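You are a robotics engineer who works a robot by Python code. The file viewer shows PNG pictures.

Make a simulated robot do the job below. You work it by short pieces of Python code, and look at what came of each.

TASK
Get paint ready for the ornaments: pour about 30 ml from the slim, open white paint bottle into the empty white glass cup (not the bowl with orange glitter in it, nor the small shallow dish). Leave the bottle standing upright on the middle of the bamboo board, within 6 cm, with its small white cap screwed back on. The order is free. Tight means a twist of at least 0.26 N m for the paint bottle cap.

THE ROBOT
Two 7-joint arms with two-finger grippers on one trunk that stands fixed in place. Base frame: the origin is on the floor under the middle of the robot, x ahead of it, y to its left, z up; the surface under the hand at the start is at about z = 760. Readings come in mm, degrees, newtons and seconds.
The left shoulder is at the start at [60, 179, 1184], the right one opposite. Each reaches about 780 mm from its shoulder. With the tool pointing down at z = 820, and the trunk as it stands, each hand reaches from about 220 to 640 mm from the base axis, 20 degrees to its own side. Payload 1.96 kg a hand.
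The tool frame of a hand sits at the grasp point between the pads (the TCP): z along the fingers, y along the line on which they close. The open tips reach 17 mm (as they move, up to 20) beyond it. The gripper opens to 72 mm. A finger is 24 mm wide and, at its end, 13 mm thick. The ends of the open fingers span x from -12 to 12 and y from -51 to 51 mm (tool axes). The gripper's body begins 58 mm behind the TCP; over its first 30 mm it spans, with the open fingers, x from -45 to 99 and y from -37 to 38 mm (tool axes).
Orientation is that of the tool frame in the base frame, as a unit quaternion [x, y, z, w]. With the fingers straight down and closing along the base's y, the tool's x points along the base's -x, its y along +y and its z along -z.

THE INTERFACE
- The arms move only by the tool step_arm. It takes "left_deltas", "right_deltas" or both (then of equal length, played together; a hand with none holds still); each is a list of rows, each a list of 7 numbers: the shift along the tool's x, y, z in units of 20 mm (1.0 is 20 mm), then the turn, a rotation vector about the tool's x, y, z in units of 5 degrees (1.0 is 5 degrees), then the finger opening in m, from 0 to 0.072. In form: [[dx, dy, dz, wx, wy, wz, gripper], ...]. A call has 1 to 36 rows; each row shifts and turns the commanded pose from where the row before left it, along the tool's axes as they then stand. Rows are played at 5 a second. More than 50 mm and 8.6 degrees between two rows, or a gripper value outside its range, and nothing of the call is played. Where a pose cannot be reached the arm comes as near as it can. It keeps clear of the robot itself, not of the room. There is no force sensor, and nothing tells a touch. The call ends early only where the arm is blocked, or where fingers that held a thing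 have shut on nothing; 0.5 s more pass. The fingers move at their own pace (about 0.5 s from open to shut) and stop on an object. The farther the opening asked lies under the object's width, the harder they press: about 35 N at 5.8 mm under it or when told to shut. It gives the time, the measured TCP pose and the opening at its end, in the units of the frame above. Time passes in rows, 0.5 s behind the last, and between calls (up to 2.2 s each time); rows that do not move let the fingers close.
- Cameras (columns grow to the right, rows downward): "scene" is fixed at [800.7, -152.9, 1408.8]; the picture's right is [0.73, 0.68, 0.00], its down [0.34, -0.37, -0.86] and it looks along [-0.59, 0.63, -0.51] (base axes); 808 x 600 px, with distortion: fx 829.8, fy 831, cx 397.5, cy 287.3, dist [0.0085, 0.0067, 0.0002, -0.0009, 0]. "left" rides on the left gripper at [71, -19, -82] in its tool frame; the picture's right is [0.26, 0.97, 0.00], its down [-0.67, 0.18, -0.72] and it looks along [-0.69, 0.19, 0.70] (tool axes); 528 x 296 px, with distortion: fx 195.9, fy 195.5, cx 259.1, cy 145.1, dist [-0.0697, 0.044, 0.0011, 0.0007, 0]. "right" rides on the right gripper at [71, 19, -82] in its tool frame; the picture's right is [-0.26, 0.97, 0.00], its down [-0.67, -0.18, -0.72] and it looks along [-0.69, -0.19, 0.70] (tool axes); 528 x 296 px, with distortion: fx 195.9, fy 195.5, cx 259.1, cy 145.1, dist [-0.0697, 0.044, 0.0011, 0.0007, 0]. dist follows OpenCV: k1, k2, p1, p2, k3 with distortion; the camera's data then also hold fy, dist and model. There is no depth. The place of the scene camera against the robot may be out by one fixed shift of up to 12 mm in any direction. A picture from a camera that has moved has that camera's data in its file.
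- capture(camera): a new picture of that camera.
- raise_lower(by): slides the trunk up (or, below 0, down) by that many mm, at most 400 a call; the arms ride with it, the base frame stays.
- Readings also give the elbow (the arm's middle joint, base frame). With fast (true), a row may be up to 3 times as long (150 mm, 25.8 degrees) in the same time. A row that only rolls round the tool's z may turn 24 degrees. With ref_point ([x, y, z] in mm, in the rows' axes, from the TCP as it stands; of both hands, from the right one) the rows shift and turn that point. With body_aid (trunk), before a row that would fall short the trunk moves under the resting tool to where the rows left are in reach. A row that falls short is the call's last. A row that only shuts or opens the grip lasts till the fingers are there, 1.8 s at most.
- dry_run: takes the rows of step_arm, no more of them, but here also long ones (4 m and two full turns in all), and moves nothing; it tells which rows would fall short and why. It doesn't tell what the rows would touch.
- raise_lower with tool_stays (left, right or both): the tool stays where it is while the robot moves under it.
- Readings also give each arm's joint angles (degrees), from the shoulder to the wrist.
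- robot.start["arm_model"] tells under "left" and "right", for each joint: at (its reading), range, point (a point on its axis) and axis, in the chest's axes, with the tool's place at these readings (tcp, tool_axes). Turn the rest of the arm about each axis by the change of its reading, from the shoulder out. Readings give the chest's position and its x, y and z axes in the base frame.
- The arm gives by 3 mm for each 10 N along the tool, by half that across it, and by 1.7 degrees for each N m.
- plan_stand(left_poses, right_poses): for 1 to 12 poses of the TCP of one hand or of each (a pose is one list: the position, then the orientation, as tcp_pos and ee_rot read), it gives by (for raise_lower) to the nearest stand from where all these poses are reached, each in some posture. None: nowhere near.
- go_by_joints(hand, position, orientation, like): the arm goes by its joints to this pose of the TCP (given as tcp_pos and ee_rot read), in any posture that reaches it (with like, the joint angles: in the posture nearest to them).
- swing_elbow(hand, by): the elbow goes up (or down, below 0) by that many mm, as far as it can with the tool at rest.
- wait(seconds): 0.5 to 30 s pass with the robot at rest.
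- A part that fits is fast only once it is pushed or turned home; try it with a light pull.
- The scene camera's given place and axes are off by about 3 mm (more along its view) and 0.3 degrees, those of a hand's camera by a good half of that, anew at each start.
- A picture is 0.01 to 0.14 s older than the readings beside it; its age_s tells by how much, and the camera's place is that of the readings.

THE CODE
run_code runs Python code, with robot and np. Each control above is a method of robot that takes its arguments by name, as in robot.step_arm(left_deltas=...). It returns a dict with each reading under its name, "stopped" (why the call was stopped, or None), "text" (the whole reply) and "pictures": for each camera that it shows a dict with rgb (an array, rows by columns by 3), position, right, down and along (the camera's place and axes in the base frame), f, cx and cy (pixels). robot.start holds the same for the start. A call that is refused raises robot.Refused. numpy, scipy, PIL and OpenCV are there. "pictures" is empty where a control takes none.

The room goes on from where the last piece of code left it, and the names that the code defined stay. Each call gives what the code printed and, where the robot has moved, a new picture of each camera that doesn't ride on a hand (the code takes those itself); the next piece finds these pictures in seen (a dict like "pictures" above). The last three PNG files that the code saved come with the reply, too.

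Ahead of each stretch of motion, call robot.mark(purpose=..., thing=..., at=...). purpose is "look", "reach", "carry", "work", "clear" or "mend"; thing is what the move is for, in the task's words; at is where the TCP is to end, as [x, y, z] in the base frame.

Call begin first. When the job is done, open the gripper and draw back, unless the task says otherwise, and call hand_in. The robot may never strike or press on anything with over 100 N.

Request:
begin()

```text
The code runs in /workdir/runs/start0.
t: 0.0
left_tcp_pos: [286.8, 388.8, 1110.5]
left_ee_rot: [-0.001, 1.0, -0.001, -0.001]
left_opening: 72.0
left_joint angles: [37.6, -0.1, -5.4, 125.9, 0.0, 54.3, -43.1]
left_elbow: [84.2, 205.2, 1455.0]
right_tcp_pos: [402.1, 8.1, 1067.9]
right_ee_rot: [0.0, 1.0, 0.0, 0.0]
right_opening: 72.1
right_joint angles: [-32.6, 19.8, -4.5, 109.2, 1.8, 51.1, 27.2]
right_elbow: [165.6, -113.8, 1425.6]
trunk travel left (down, up): [-729.0, 261.0]
chest position: [0.7, 0.8, 1182.9]
chest axes: [[1.0, 0.0, -0.0011], [0.0, 1.0, -0.001], [0.0011, 0.001, 1.0]]
at 0 s; pictures: scene
```

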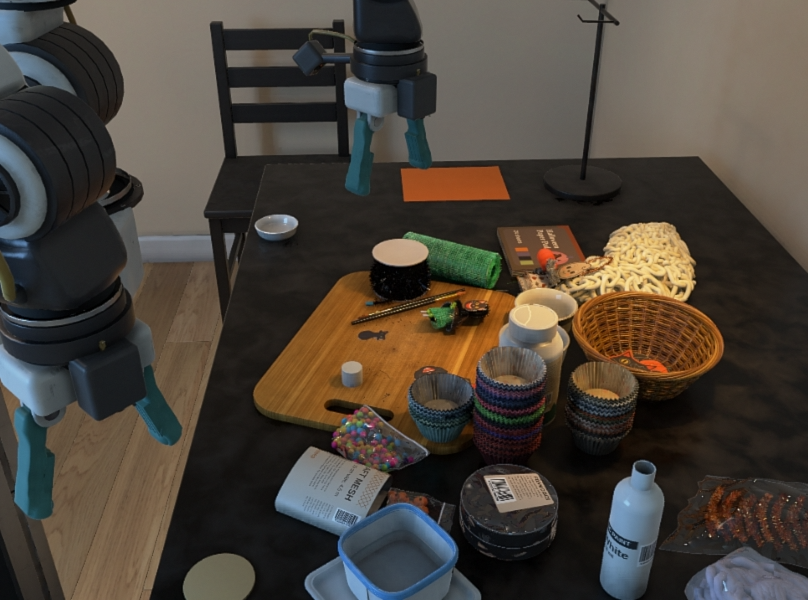

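```python
import numpy as np, cv2
from PIL import Image
print(robot.start.keys())
print(robot.start['arm_model'])
P={}
for c in ['scene','left','right']:
    r=robot.capture(camera=c)
    p=r['pictures'][c]; P[c]=p
    print(c,{k:v for k,v in p.items() if k!='rgb'})
Image.fromarray(P['scene']['rgb']).resize((1616,1200),Image.LANCZOS).save('s.png')
Image.fromarray(P['left']['rgb']).resize((1584,888),Image.LANCZOS).save('l.png')
Image.fromarray(P['right']['rgb']).resize((1584,888),Image.LANCZOS).save('r.png')
```

```text
dict_keys(['stopped', 'text', 't', 'left_tcp_pos', 'left_ee_rot', 'left_opening', 'left_joint angles', 'left_elbow', 'right_tcp_pos', 'right_ee_rot', 'right_opening', 'right_joint angles', 'right_elbow', 'trunk travel left (down, up)', 'chest position', 'chest axes', 'pictures', 'arm_model'])
{'left': {'at': [37.65, -0.12, -5.42, 125.85, -0.02, 54.27, -43.06], 'range': [[-129.0, 129.0], [-18.0, 155.0], [-147.0, 147.0], [2.0, 147.0], [-164.0, 164.0], [-115.0, 55.0], [-172.0, 172.0]], 'point': [[58.8, 177.5, -99.4], [58.7, 177.4, 0.6], [58.5, 177.2, 81.6], [83.2, 200.3, 270.7], [157.4, 269.7, 240.4], [283.8, 387.8, 116.3], [283.9, 387.9, 46.3]], 'axis': [[-0.0011, -0.001, 1.0], [-0.6108, 0.7918, 0.0001], [0.0028, 0.0023, -1.0], [-0.6829, 0.7305, -0.0002], [-0.5938, -0.5548, 0.5828], [-0.6827, 0.7307, 0.0001], [-0.001, -0.0011, 1.0]], 'slides': [False, False, False, False, False, False, False], 'tcp': [284.0, 388.0, -71.7], 'tool_axes': [[-1.0, 0.0001, -0.001], [0.0001, 1.0, 0.0011], [0.001, 0.0011, -1.0]]}, 'right': {'at': [-32.62, 19.76, -4.5, 109.23, 1.84, 51.08, 27.23], 'range': [[-129.0, 129.0], [-18.0, 155.0], [-147.0, 147.0], [2.0, 147.0], [-164.0, 164.0], [-115.0, 55.0], [-172.0, 172.0]], 'point': [[58.8, -179.6, -99.7], [58.7, -179.7, 0.3], [81.7, -165.1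, 76.5], [164.0, -115.6, 242.8], [252.2, -69.0, 206.9], [399.7, 6.7, 73.4], [399.9, 6.7, 3.4]], 'axis': [[0.0011, 0.001, -1.0], [-0.5391, 0.8422, 0.0003], [0.2837, 0.1813, 0.9416], [-0.4752, 0.8795, -0.0262], [0.6929, 0.3558, -0.6271], [-0.4575, 0.8892, -0.0011], [0.0019, -0.0003, -1.0]], 'slides': [False, False, False, False, False, False, False], 'tcp': [400.1, 6.7, -114.6], 'tool_axes': [[-1.0, 0.0001, -0.0019], [0.0001, 1.0, -0.0003], [0.0019, -0.0003, -1.0]]}}
scene {'position': array([ 800.7, -152.9, 1408.8]), 'right': array([0.7338, 0.6793, 0.    ]), 'down': array([ 0.345 , -0.3727, -0.8614]), 'along': array([-0.5852,  0.6321, -0.5079]), 'f': 829.8, 'cx': 397.5, 'cy': 287.3, 'fy': 831.0, 'dist': array([ 0.0085,  0.0067,  0.0002, -0.0009,  0.    ]), 'model': 'radial', 'age_s': 0.034}
left {'position': array([ 214.9,  371.3, 1192.4]), 'right': array([-0.2636,  0.9646, -0.0015]), 'down': array([0.6741, 0.1854, 0.715 ]), 'along': array([ 0.69  ,  0.1875, -0.6991]), 'f': 195.9, 'cx': 259.1, 'cy': 145.1, 'fy': 195.5, 'dist': array([-0.0697,  0.044 ,  0.0011,  0.0007,  0.    ]), 'model': 'radial', 'age_s': 0.05}
right {'position': array([ 331.8,   28.7, 1148.2]), 'right': array([ 2.628e-01,  9.648e-01, -1.000e-04]), 'down': array([ 0.6733, -0.1833,  0.7163]), 'along': array([ 0.6911, -0.1883, -0.6978]), 'f': 195.9, 'cx': 259.1, 'cy': 145.1, 'fy': 195.5, 'dist': array([-0.0697,  0.044 ,  0.0011,  0.0007,  0.    ]), 'model': 'radial', 'age_s': 0.032}
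at 0 s; pictures: s.png, l.png, r.png
```

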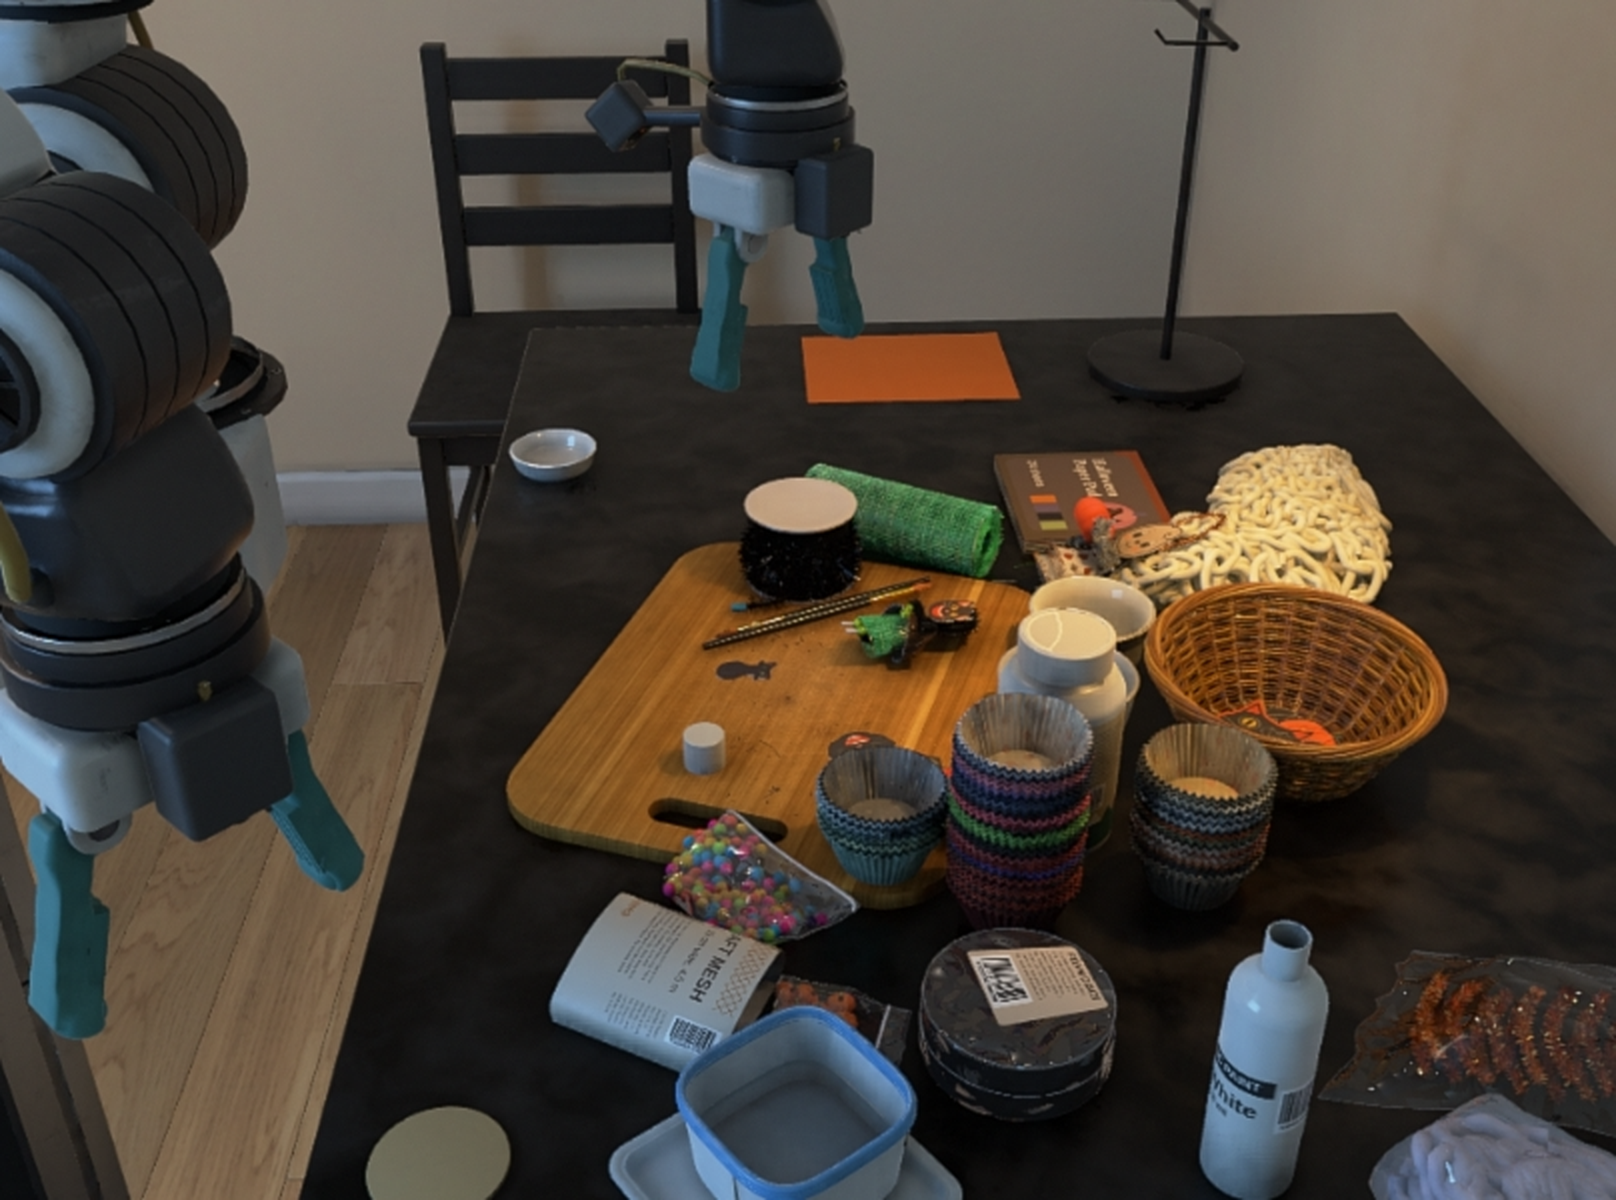

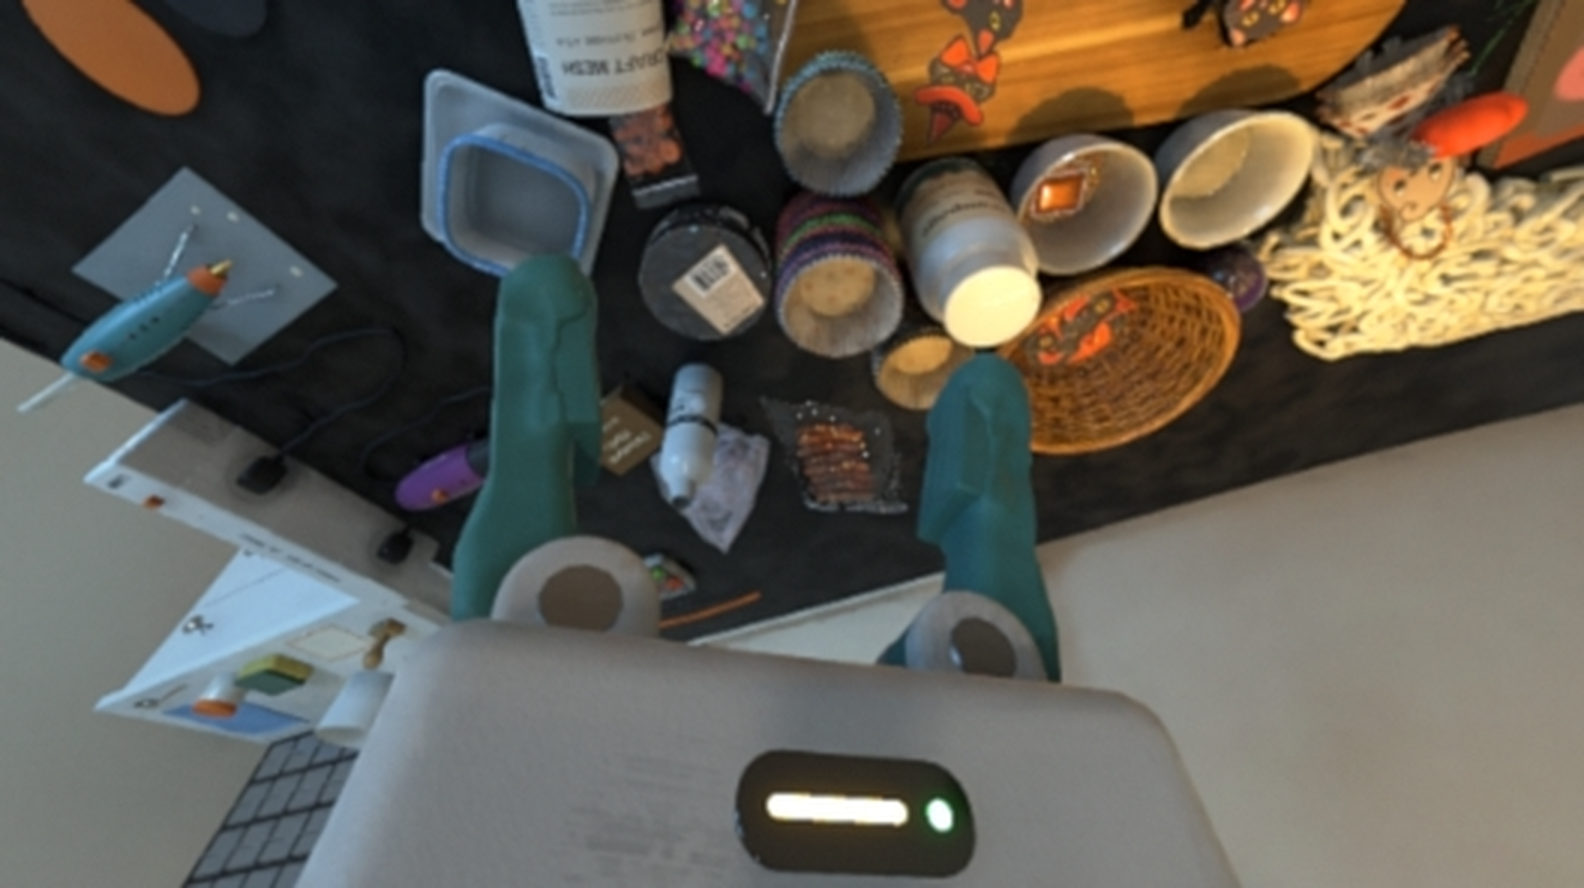

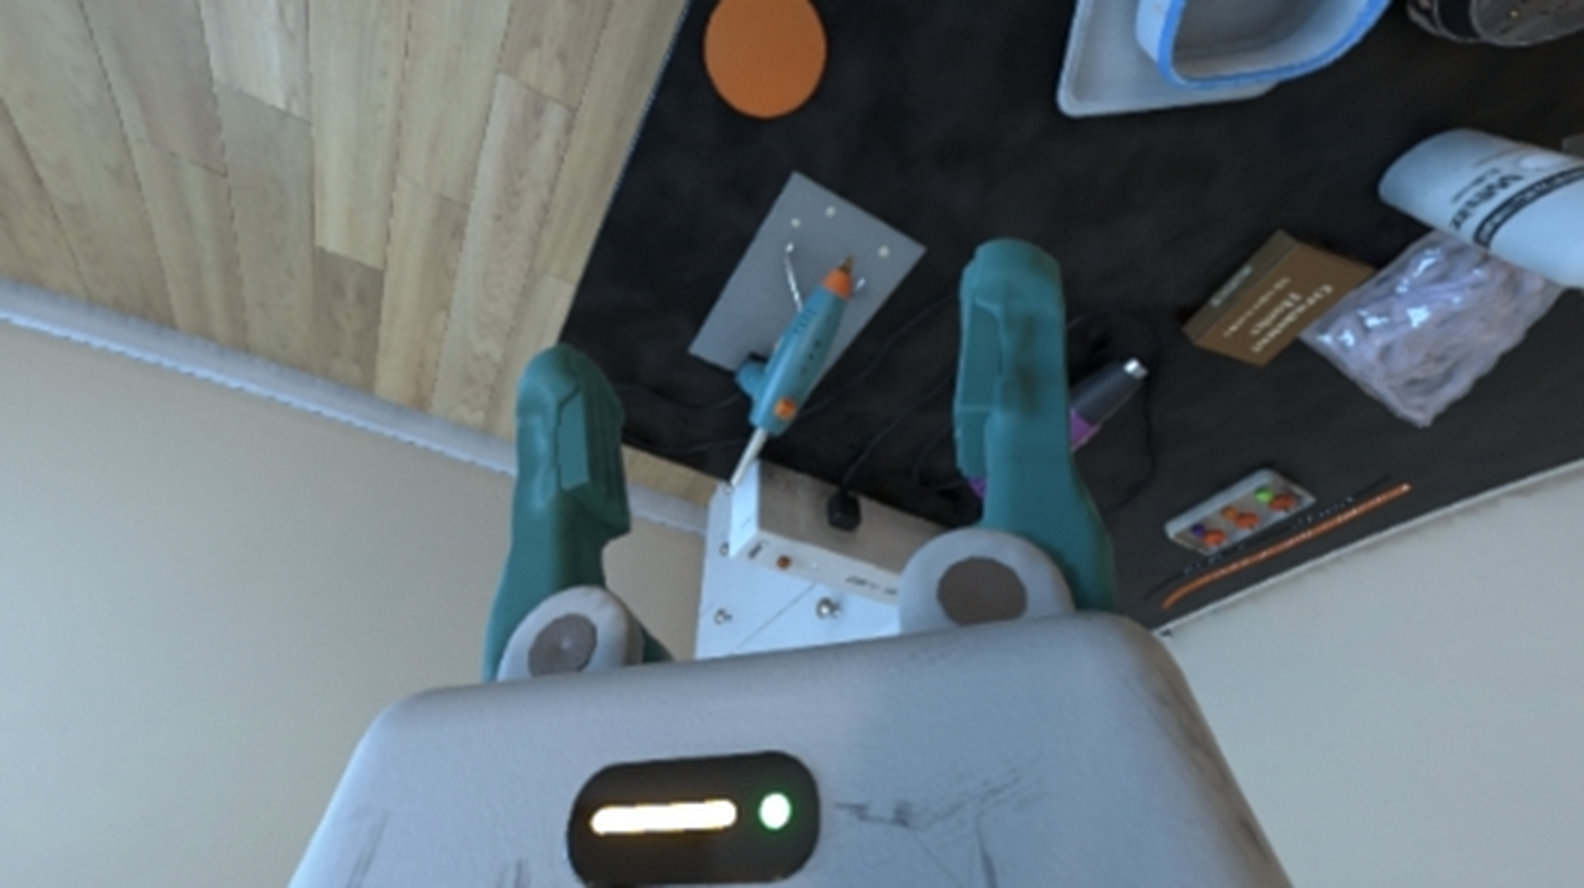

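```python
from scipy.spatial.transform import Rotation as Rot
np.set_printoptions(precision=1,suppress=True,linewidth=150)
def Kd(p): return np.array([[p['f'],0,p['cx']],[0,p.get('fy',p['f']),p['cy']],[0,0,1.]]), np.array(p['dist'],float)
def Rc(p): return np.array([p['right'],p['down'],p['along']],float)
def ray(p,u,v):
    K,d=Kd(p)
    x=cv2.undistortPointsIter(np.array([[[u,v]]],float),K,d,None,None,(3,100,1e-10))[0,0]
    r=Rc(p).T@np.array([x[0],x[1],1.]); return np.array(p['position'],float),r/np.linalg.norm(r)
def onz(p,u,v,z):
    o,r=ray(p,u,v); return o+r*(z-o[2])/r[2]
def proj(p,X):
    X=np.atleast_2d(np.array(X,float)); K,d=Kd(p)
    c=(X-p['position'])@Rc(p).T
    return cv2.projectPoints(c,np.zeros(3),np.zeros(3),K,d)[0][:,0]
def tri(*obs):
    A=np.zeros((3,3));b=np.zeros(3);L=[]
    for p,u,v in obs:
        o,r=ray(p,u,v);M=np.eye(3)-np.outer(r,r);A+=M;b+=M@o;L.append((o,M))
    X=np.linalg.solve(A,b); return X,[np.linalg.norm(M@(X-o)) for o,M in L]
def crop(p,box,s,name,pts=None,grid=10,gamma=1.0,lines=None):
    from PIL import ImageDraw
    x0,y0,x1,y1=box
    a=p['rgb']
    if gamma!=1.0: a=(255*(a/255.)**gamma).astype(np.uint8)
    im=Image.fromarray(a).crop(box).resize(((x1-x0)*s,(y1-y0)*s),Image.BICUBIC)
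    d=ImageDraw.Draw(im)
    f=lambda u,v:((u-x0+.5)*s,(v-y0+.5)*s)
    if grid:
        for u in range((x0//grid+1)*grid,x1,grid):
            d.line([f(u,y0-1),(f(u,y0)[0],8)],fill=(255,255,0)); d.text((f(u,y0)[0]+2,8),str(u),fill=(255,255,0))
        for v in range((y0//grid+1)*grid,y1,grid):
            d.line([f(x0-1,v),(8,f(x0,v)[1])],fill=(255,255,0)); d.text((10,f(x0,v)[1]-5),str(v),fill=(255,255,0))
    if pts is not None:
        for u,v in pts:
            a,b=f(u,v); d.ellipse([a-1.5,b-1.5,a+1.5,b+1.5],fill=(255,0,0))
    if lines is not None:
        for L in lines: d.line([f(u,v) for u,v in L],fill=(0,255,0))
    im.save(name); return im
S0,L0,R0=P['scene'],P['left'],P['right']
crop(S0,(570,440,710,600),7,'a.png')
crop(S0,(480,270,620,380),8,'b.png')
crop(L0,(200,20,460,190),6,'c.png')
```

```text
at 0 s; pictures: a.png, b.png, c.png
```

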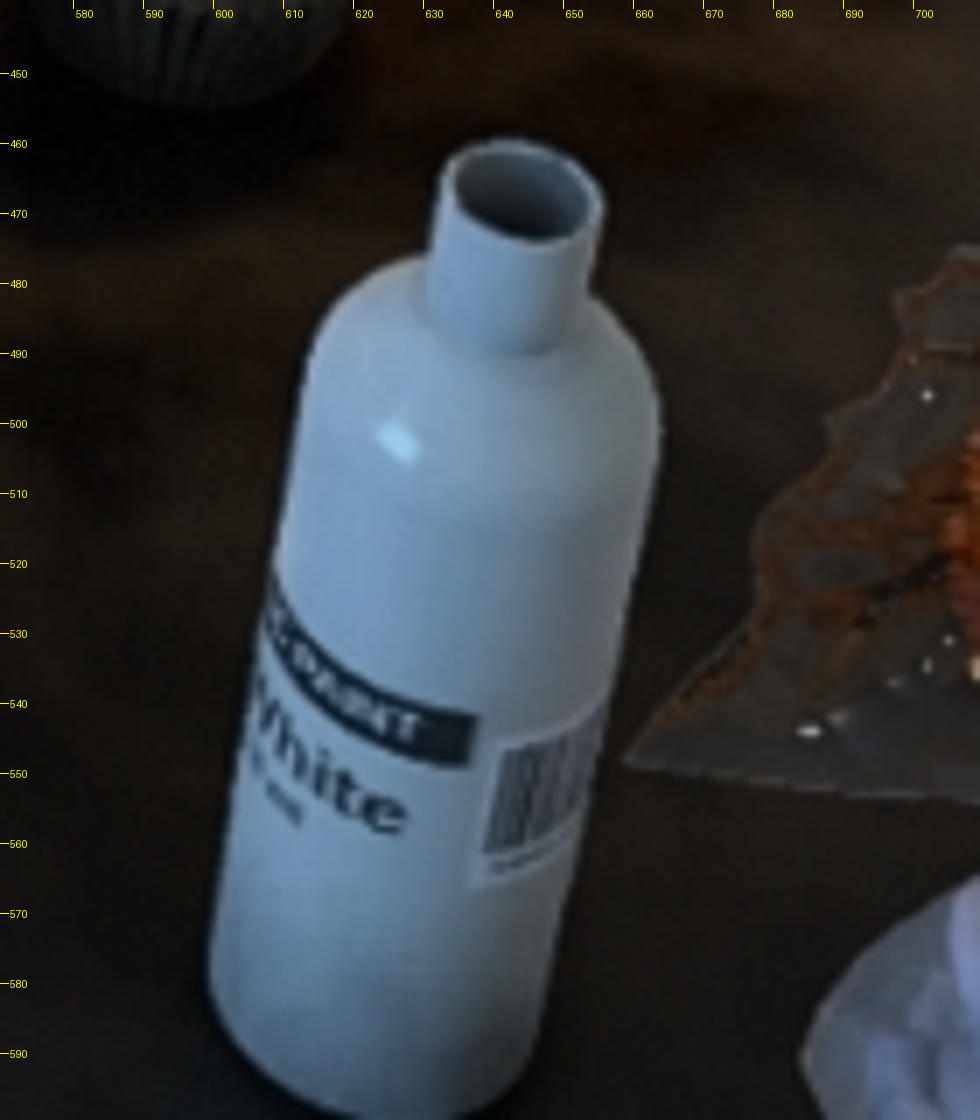

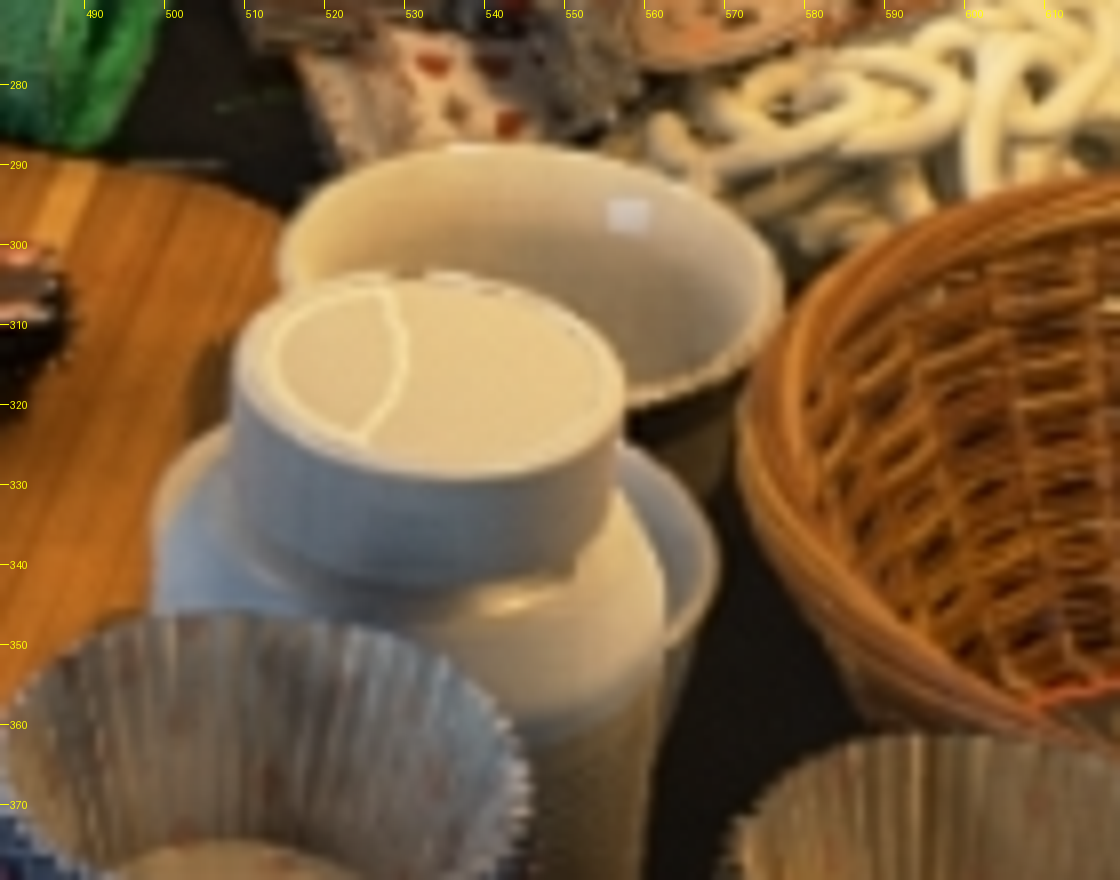

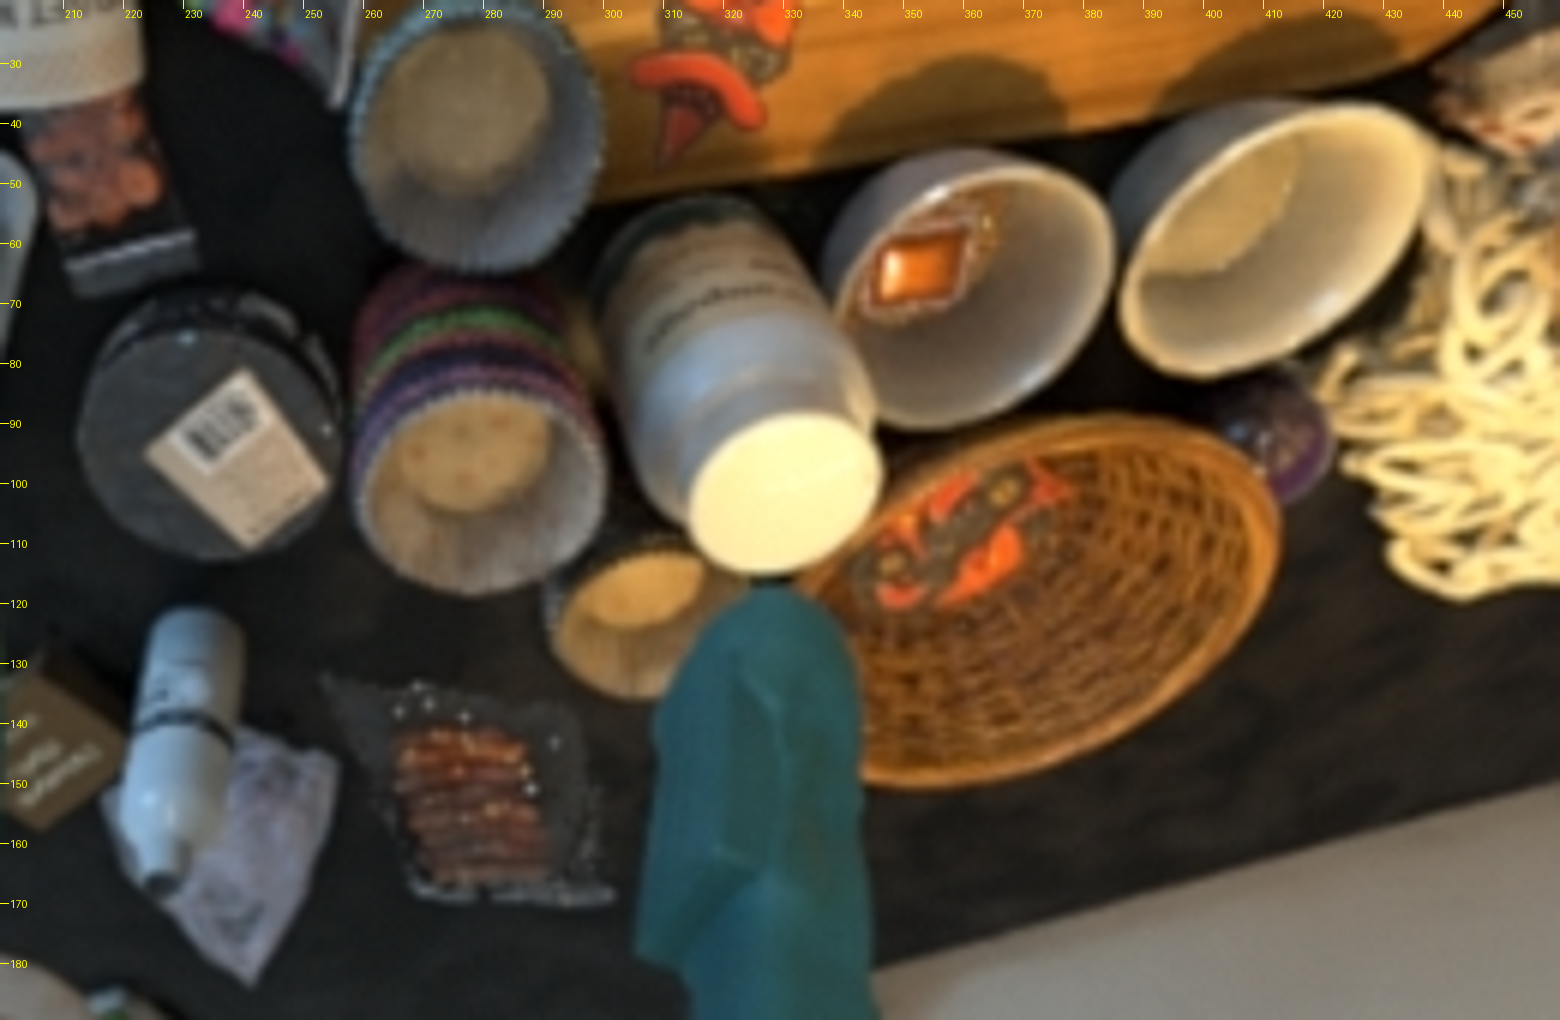

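```python
print('mouth',tri((S0,644,466.7),(L0,226.3,166.2)))
print('jar top',tri((S0,533,316),(L0,330.2,101.5)))
print('cup rim',tri((S0,545.7,304),(L0,412,59.5)))
print('stack top',tri((S0,511,367),(L0,279.5,101)))
print('sticker',tri((S0,503,513.5),(L0,224,95)),tri((S0,484.5,475),(L0,240,81)))
for n,uv,z in [('bottle base',(623,583),760),('cap top',(351.5,367),795),('cap base',(351.5,381),775),('b1',(254,400),775),('b2',(350,272),775),('b3',(517,294),775),('b4',(450,450),775),('dish',(276,226),780),('t1',(265,164),760),('t2',(698,157),760),('t3',(150,598),760),('stand',(583,183),770),('basket',(648,333),830)]:
    print(n,onz(S0,*uv,z))
crop(S0,(240,230,540,470),5,'a.png')
crop(S0,(325,345,385,400),16,'b.png')
crop(S0,(330,90,450,210),8,'c.png',pts=proj(S0,[[286.8,388.8+y,1110.5+z] for y in(-36,0,36) for z in (0,-17)]))
```

```text
mouth (array([588.1, 392.8, 905.6]), [np.float64(0.6275407156382633), np.float64(0.6275407156382666)])
jar top (array([367.5, 544.2, 895.1]), [np.float64(0.38358501445899107), np.float64(0.3835850144588848)])
cup rim (array([282.5, 709.6, 800. ]), [np.float64(1.407520101282572), np.float64(1.4075201012823444)])
stack top (array([398.4, 460.2, 883. ]), [np.float64(0.5087250982869482), np.float64(0.5087250982870397)])
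sticker (array([470.3, 356.8, 793.8]), [np.float64(1.5145218007754235), np.float64(1.5145218007755514)]) (array([424.8, 385.7, 796.2]), [np.float64(1.4682562871181468), np.float64(1.468256287118208)])
bottle base [590.7 392.5 760. ]
cap top [184.5 427.9 795. ]
cap base [185.8 425.9 775. ]
b1 [125.7 318.2 775. ]
b2 [-15.4 620.1 775. ]
b3 [213.8 742.  775. ]
b4 [359.2 411.3 775. ]
dish [-215.3  639.8  780. ]
t1 [-485.1  835.2  760. ]
t2 [ 150.6 1476.3  760. ]
t3 [272.7  75.1 760. ]
stand [  58.6 1174.5  770. ]
basket [441.3 698.4 830. ]
at 0 s; pictures: a.png, b.png, c.png
```

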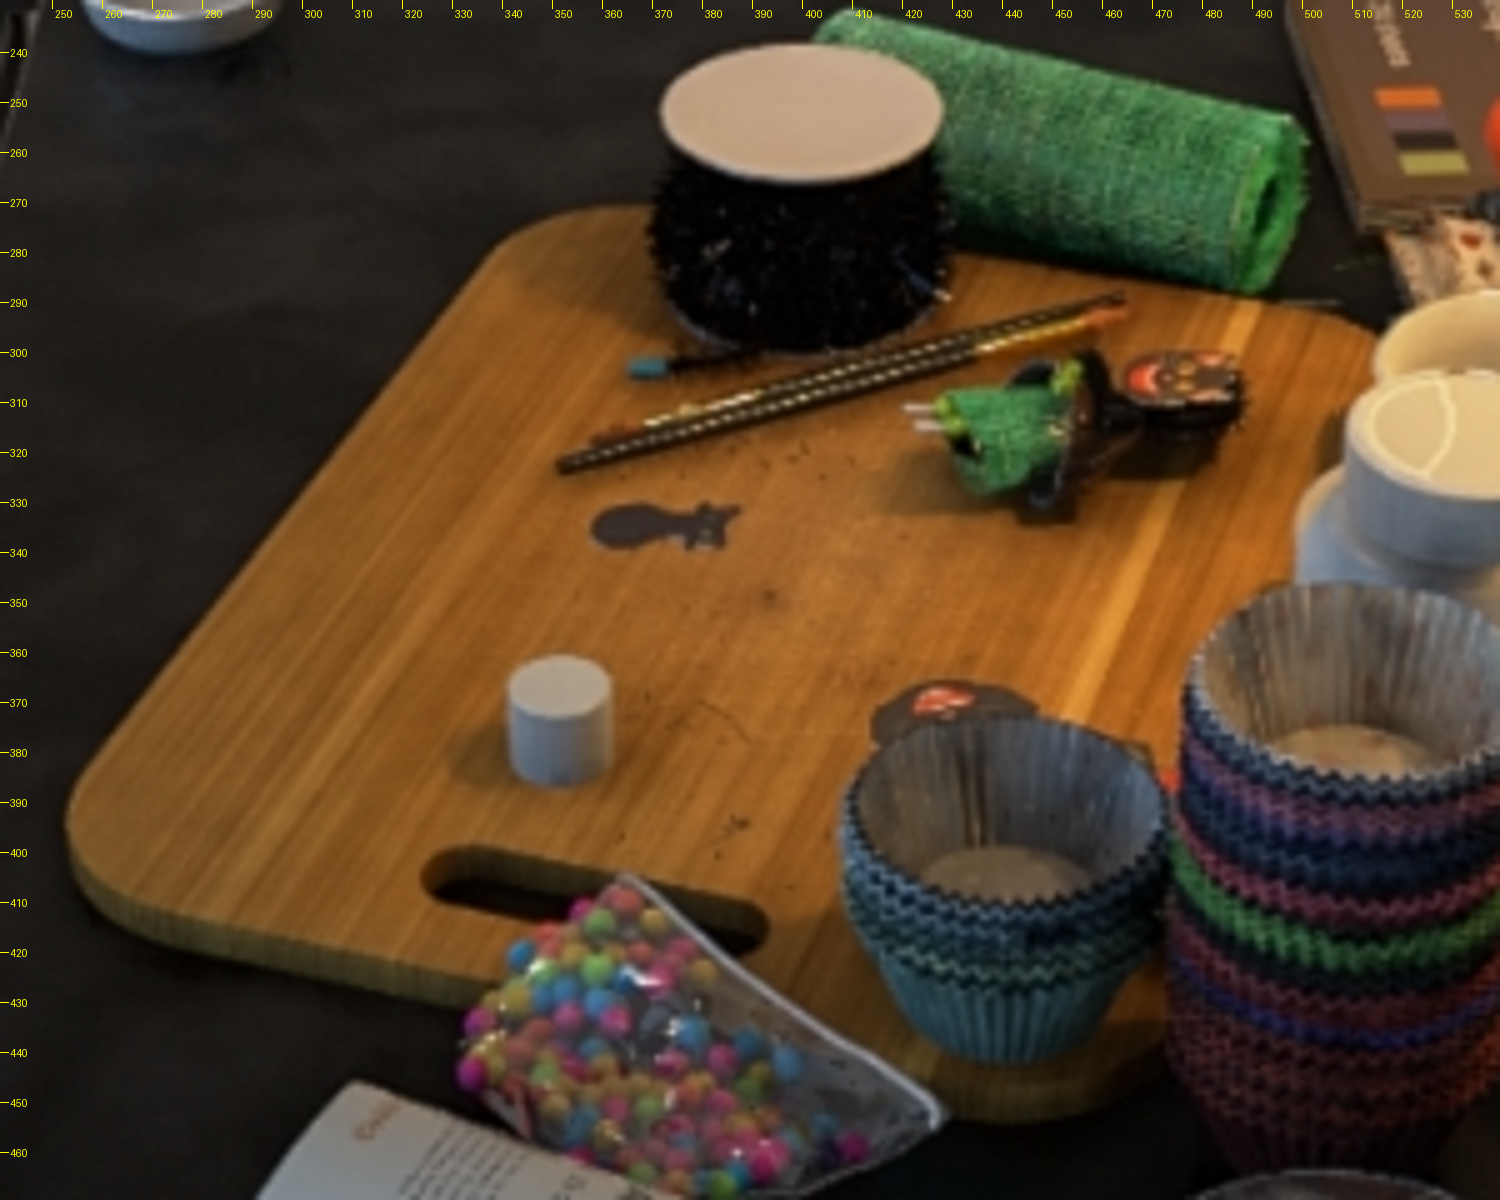

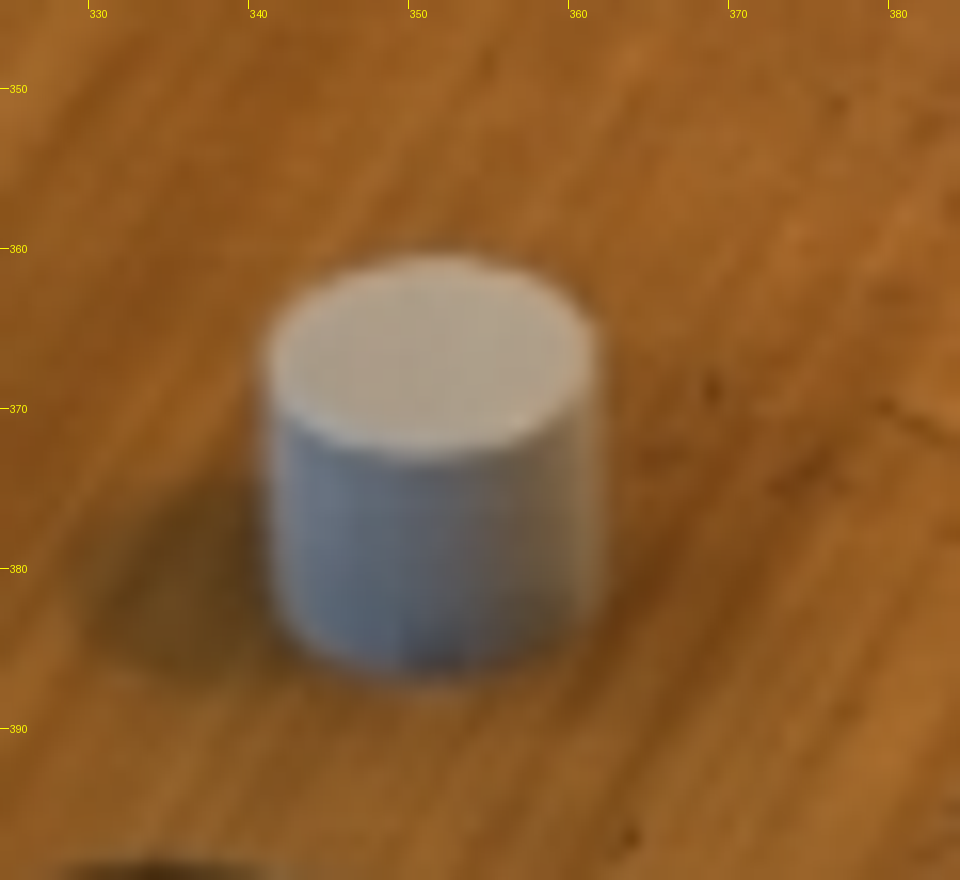

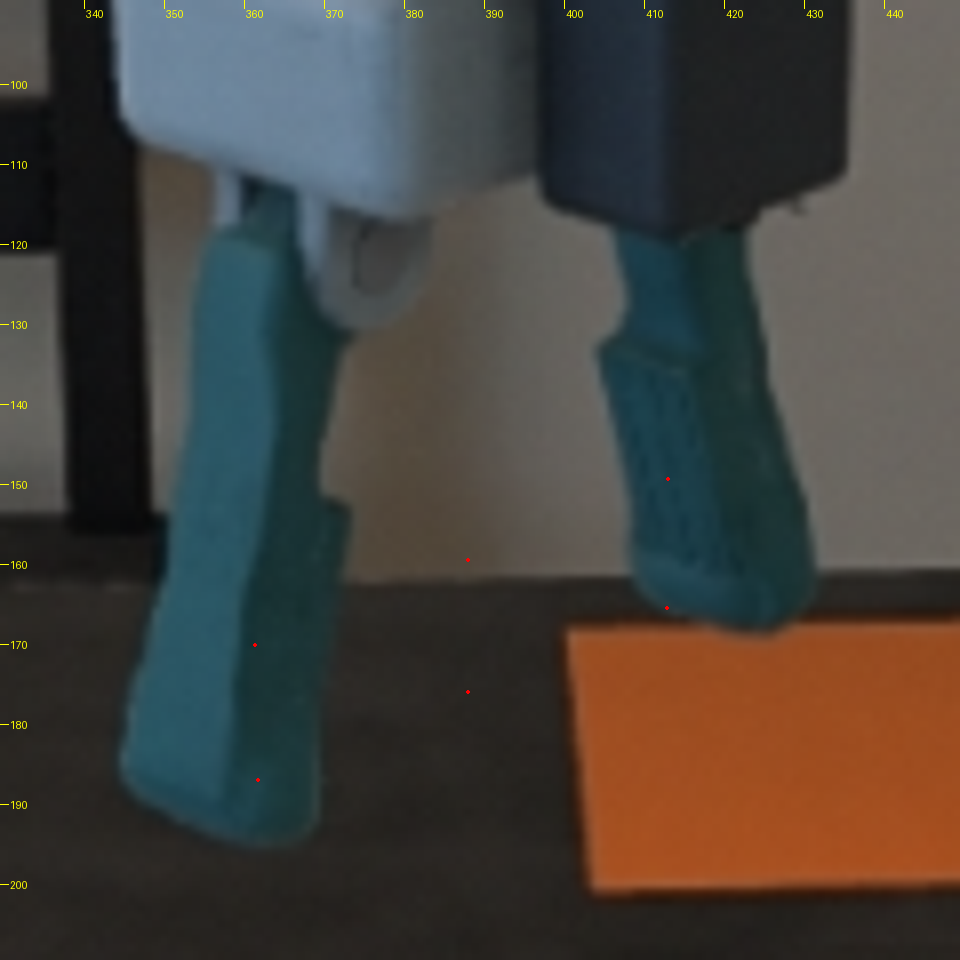

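```python
from PIL import ImageDraw
def topdown(p,z,x0,x1,y0,y1,s,name):
    # image up=+x, left=+y
    xs=np.arange(x1,x0,-1/s);ys=np.arange(y1,y0,-1/s)
    Y,X=np.meshgrid(ys,xs)
    W=np.c_[X.ravel(),Y.ravel(),np.full(X.size,z)]
    c=(W-p['position'])@Rc(p).T
    x=c[:,0]/c[:,2];y=c[:,1]/c[:,2];r2=x*x+y*y;k1,k2,p1,p2,k3=p['dist']
    g=1+k1*r2+k2*r2*r2
    u=p['f']*(x*g+2*p1*x*y+p2*(r2+2*x*x))+p['cx'];v=p['fy']*(y*g+p1*(r2+2*y*y)+2*p2*x*y)+p['cy']
    u[c[:,2]<1]=-10
    im=cv2.remap(p['rgb'],u.reshape(X.shape).astype(np.float32),v.reshape(X.shape).astype(np.float32),cv2.INTER_CUBIC)
    im=Image.fromarray((255*(im/255.)**0.7).astype(np.uint8));d=ImageDraw.Draw(im)
    st=100 if s<2.5 else 20
    for x in range((x0//st+1)*st,x1,st):
        d.line([(0,(x1-x)*s),(im.width,(x1-x)*s)],fill=(0,160,0));d.text((2,(x1-x)*s),'x%d'%x,fill=(255,255,0))
    for y in range((y0//st+1)*st,y1,st):
        d.line([((y1-y)*s,0),((y1-y)*s,im.height)],fill=(0,160,0));d.text(((y1-y)*s,2),'y%d'%y,fill=(255,255,0))
    im.save(name)
topdown(S0,772,-150,750,0,950,1.3,'a.png')
topdown(L0,772,-150,750,0,950,1.3,'b.png')
a=robot.capture(camera='left')['pictures']['left']['rgb'].astype(float)
print(np.std(a-L0['rgb']))
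AM=robot.start['arm_model']
def fk(h,q,chest=np.array([0.7,0.8,1182.9])):
    m=AM[h];R=np.eye(3);t=np.zeros(3);pts=[];axs=[]
    for i in range(7):
        p=np.array(m['point'][i]);a=np.array(m['axis'][i]);a=a/np.linalg.norm(a)
        pts.append(R@p+t+chest);axs.append(R@a)
        Ri=Rot.from_rotvec(a*np.radians(q[i]-m['at'][i])).as_matrix()
        t=t+R@(p-Ri@p);R=R@Ri
    return R@np.array(m['tcp'])+t+chest,R@np.array(m['tool_axes']).T,np.array(pts),np.array(axs)
def ik(h,p,R,q0,dz=0,it=200,margin=2):
    ch=np.array([0.7,0.8,1182.9+dz]);q=np.array(q0,float);rg=np.array(AM[h]['range'])
    for k in range(it):
        t,Rt,pts,axs=fk(h,q,ch)
        e=np.r_[(p-t)/200,Rot.from_matrix(R@Rt.T).as_rotvec()]
        if np.linalg.norm(e)<1e-3:break
        J=np.vstack([np.cross(axs,t-pts).T/200,axs.T])
        w=np.ones(7)
        for _ in range(3):
            Jw=J*w
            dq=np.degrees(w*(Jw.T@np.linalg.solve(Jw@Jw.T+1e-3*np.eye(6),e)))
            bad=((q<=rg[:,0]+margin+1e-6)&(dq<0))|((q>=rg[:,1]-margin-1e-6)&(dq>0))
            if not bad.any():break
            w[bad]=0
        dq*=min(1,15/max(np.abs(dq).max(),1e-9))
        q=np.clip(q+dq,rg[:,0]+margin,rg[:,1]-margin)
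    return q,np.linalg.norm(e),pts
def Rz(a):return Rot.from_euler('z',a,degrees=True).as_matrix()
def toolR(yaw,pitch):
    # approach heading yaw, pitched down; camera (+x) on the under/robot side
    p=np.radians(pitch);z=np.array([np.cos(p),0,-np.sin(p)]);y=np.array([0,1.,0]);x=np.cross(y,z)
    return Rz(yaw)@np.c_[x,y,z]
def quat(R):return Rot.from_matrix(R).as_quat()
for dz in (0,-80,-150):
  for yaw in (85,95,105):
    for pit in (20,30):
        q,e,pts=ik('right',np.array([190,515,850.]),toolR(yaw,pit),[-60,80,0,50,0,0,0],dz)
        print(dz,yaw,pit,q,round(e,3),pts[3],pts[5])
r=robot.plan_stand(left_poses=[[190,515,915]+list(quat(toolR(70,90)))],right_poses=[[190,515,850]+list(quat(toolR(95,25)))])
print(r['text'])
```

```text
2.570705815668532
0 85 20 [-69.7 115.2  74.8  13.6 -83.   -7.7   1.3] 0.039 [ 111.8   58.2 1060.5] [172.4 332.7 918.4]
0 85 30 [-70.7 110.6  62.2  13.6 -58.2   3.5  -9.7] 0.037 [ 112.3   64.3 1073.5] [173.6 345.9 946.4]
0 95 20 [ -71.4  110.5   38.    11.6 -101.5  -17.9   52.8] 0.13 [ 136.6   60.3 1079.2] [191.6 333.6 932.6]
0 95 30 [-67.2 120.4 121.6  17.9 -82.5  15.5 -50.2] 0.142 [ 108.7   66.9 1077.6] [186.2 337.4 936.1]
0 105 20 [ -73.8  119.7  145.     4.   -50.5   29.2 -107.9] 0.269 [ 128.9   46.1 1047. ] [194.5 322.  909.9]
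0 105 30 [-62.9 124.  125.9  25.6 -78.7  23.9 -62.7] 0.247 [ 118.9   62.5 1072.8] [197.3 334.1 933.9]
-80 85 20 [-69.2  86.1  18.8  46.5 -19.5 -19.6  -4.1] 0.001 [ 145.5   78.8 1089.4] [174.6 338.9 914.3]
-80 85 30 [-69.8  84.3  19.2  43.6 -14.6  -5.2  -8.4] 0.0 [ 142.5   80.1 1098.1] [175.8 352.8 944. ]
-80 95 20 [-54.2  98.9  59.3  41.1 -84.2  -6.7  11.9] 0.0 [ 189.6   52.6 1044.6] [205.4 338.9 914.3]
-80 95 30 [-56.8  95.6  57.6  38.2 -41.4   6.7 -26.9] 0.0 [ 180.9   60.4 1058.7] [204.2 352.8 944. ]
-80 105 20 [-58.5 116.4 119.6  26.1 -60.2  24.  -73.5] 0.0 [164.1  49.4 998.7] [235.7 344.3 914.3]
-80 105 30 [-60.4 105.7  87.6  21.1 -42.5  25.4 -60. ] 0.0 [ 157.7   63.7 1029.2] [232.1 357.7 944. ]
-150 85 20 [-68.3  72.9  17.5  58.  -14.8 -18.1  -5.5] 0.0 [ 148.7   73.4 1081.7] [174.6 339.  914.3]
-150 85 30 [-69.7  71.6  16.5  53.7 -10.9  -3.1  -7.5] 0.0 [ 142.7   74.3 1087.4] [175.8 352.8 944. ]
-150 95 20 [-51.5  84.3  51.1  54.  -49.9  -6.6  -9.6] 0.0 [ 206.9   49.6 1038.7] [205.4 339.  914.3]
-150 95 30 [-55.7  80.5  45.9  49.7 -31.    5.8 -21.2] 0.0 [ 191.2   58.1 1054.5] [204.2 352.8 944. ]
-150 105 20 [-46.6 105.7  94.9  45.3 -61.   17.7 -46.6] 0.0 [213.8  34.  963.6] [235.7 344.3 914.3]
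-150 105 30 [-51.4  92.1  70.4  40.7 -38.8  20.6 -42.9] 0.0 [ 202.1   51.7 1012.5] [232.1 357.7 944. ]
by: -200.0
at 0 s; pictures: scene, a.png, b.png
```

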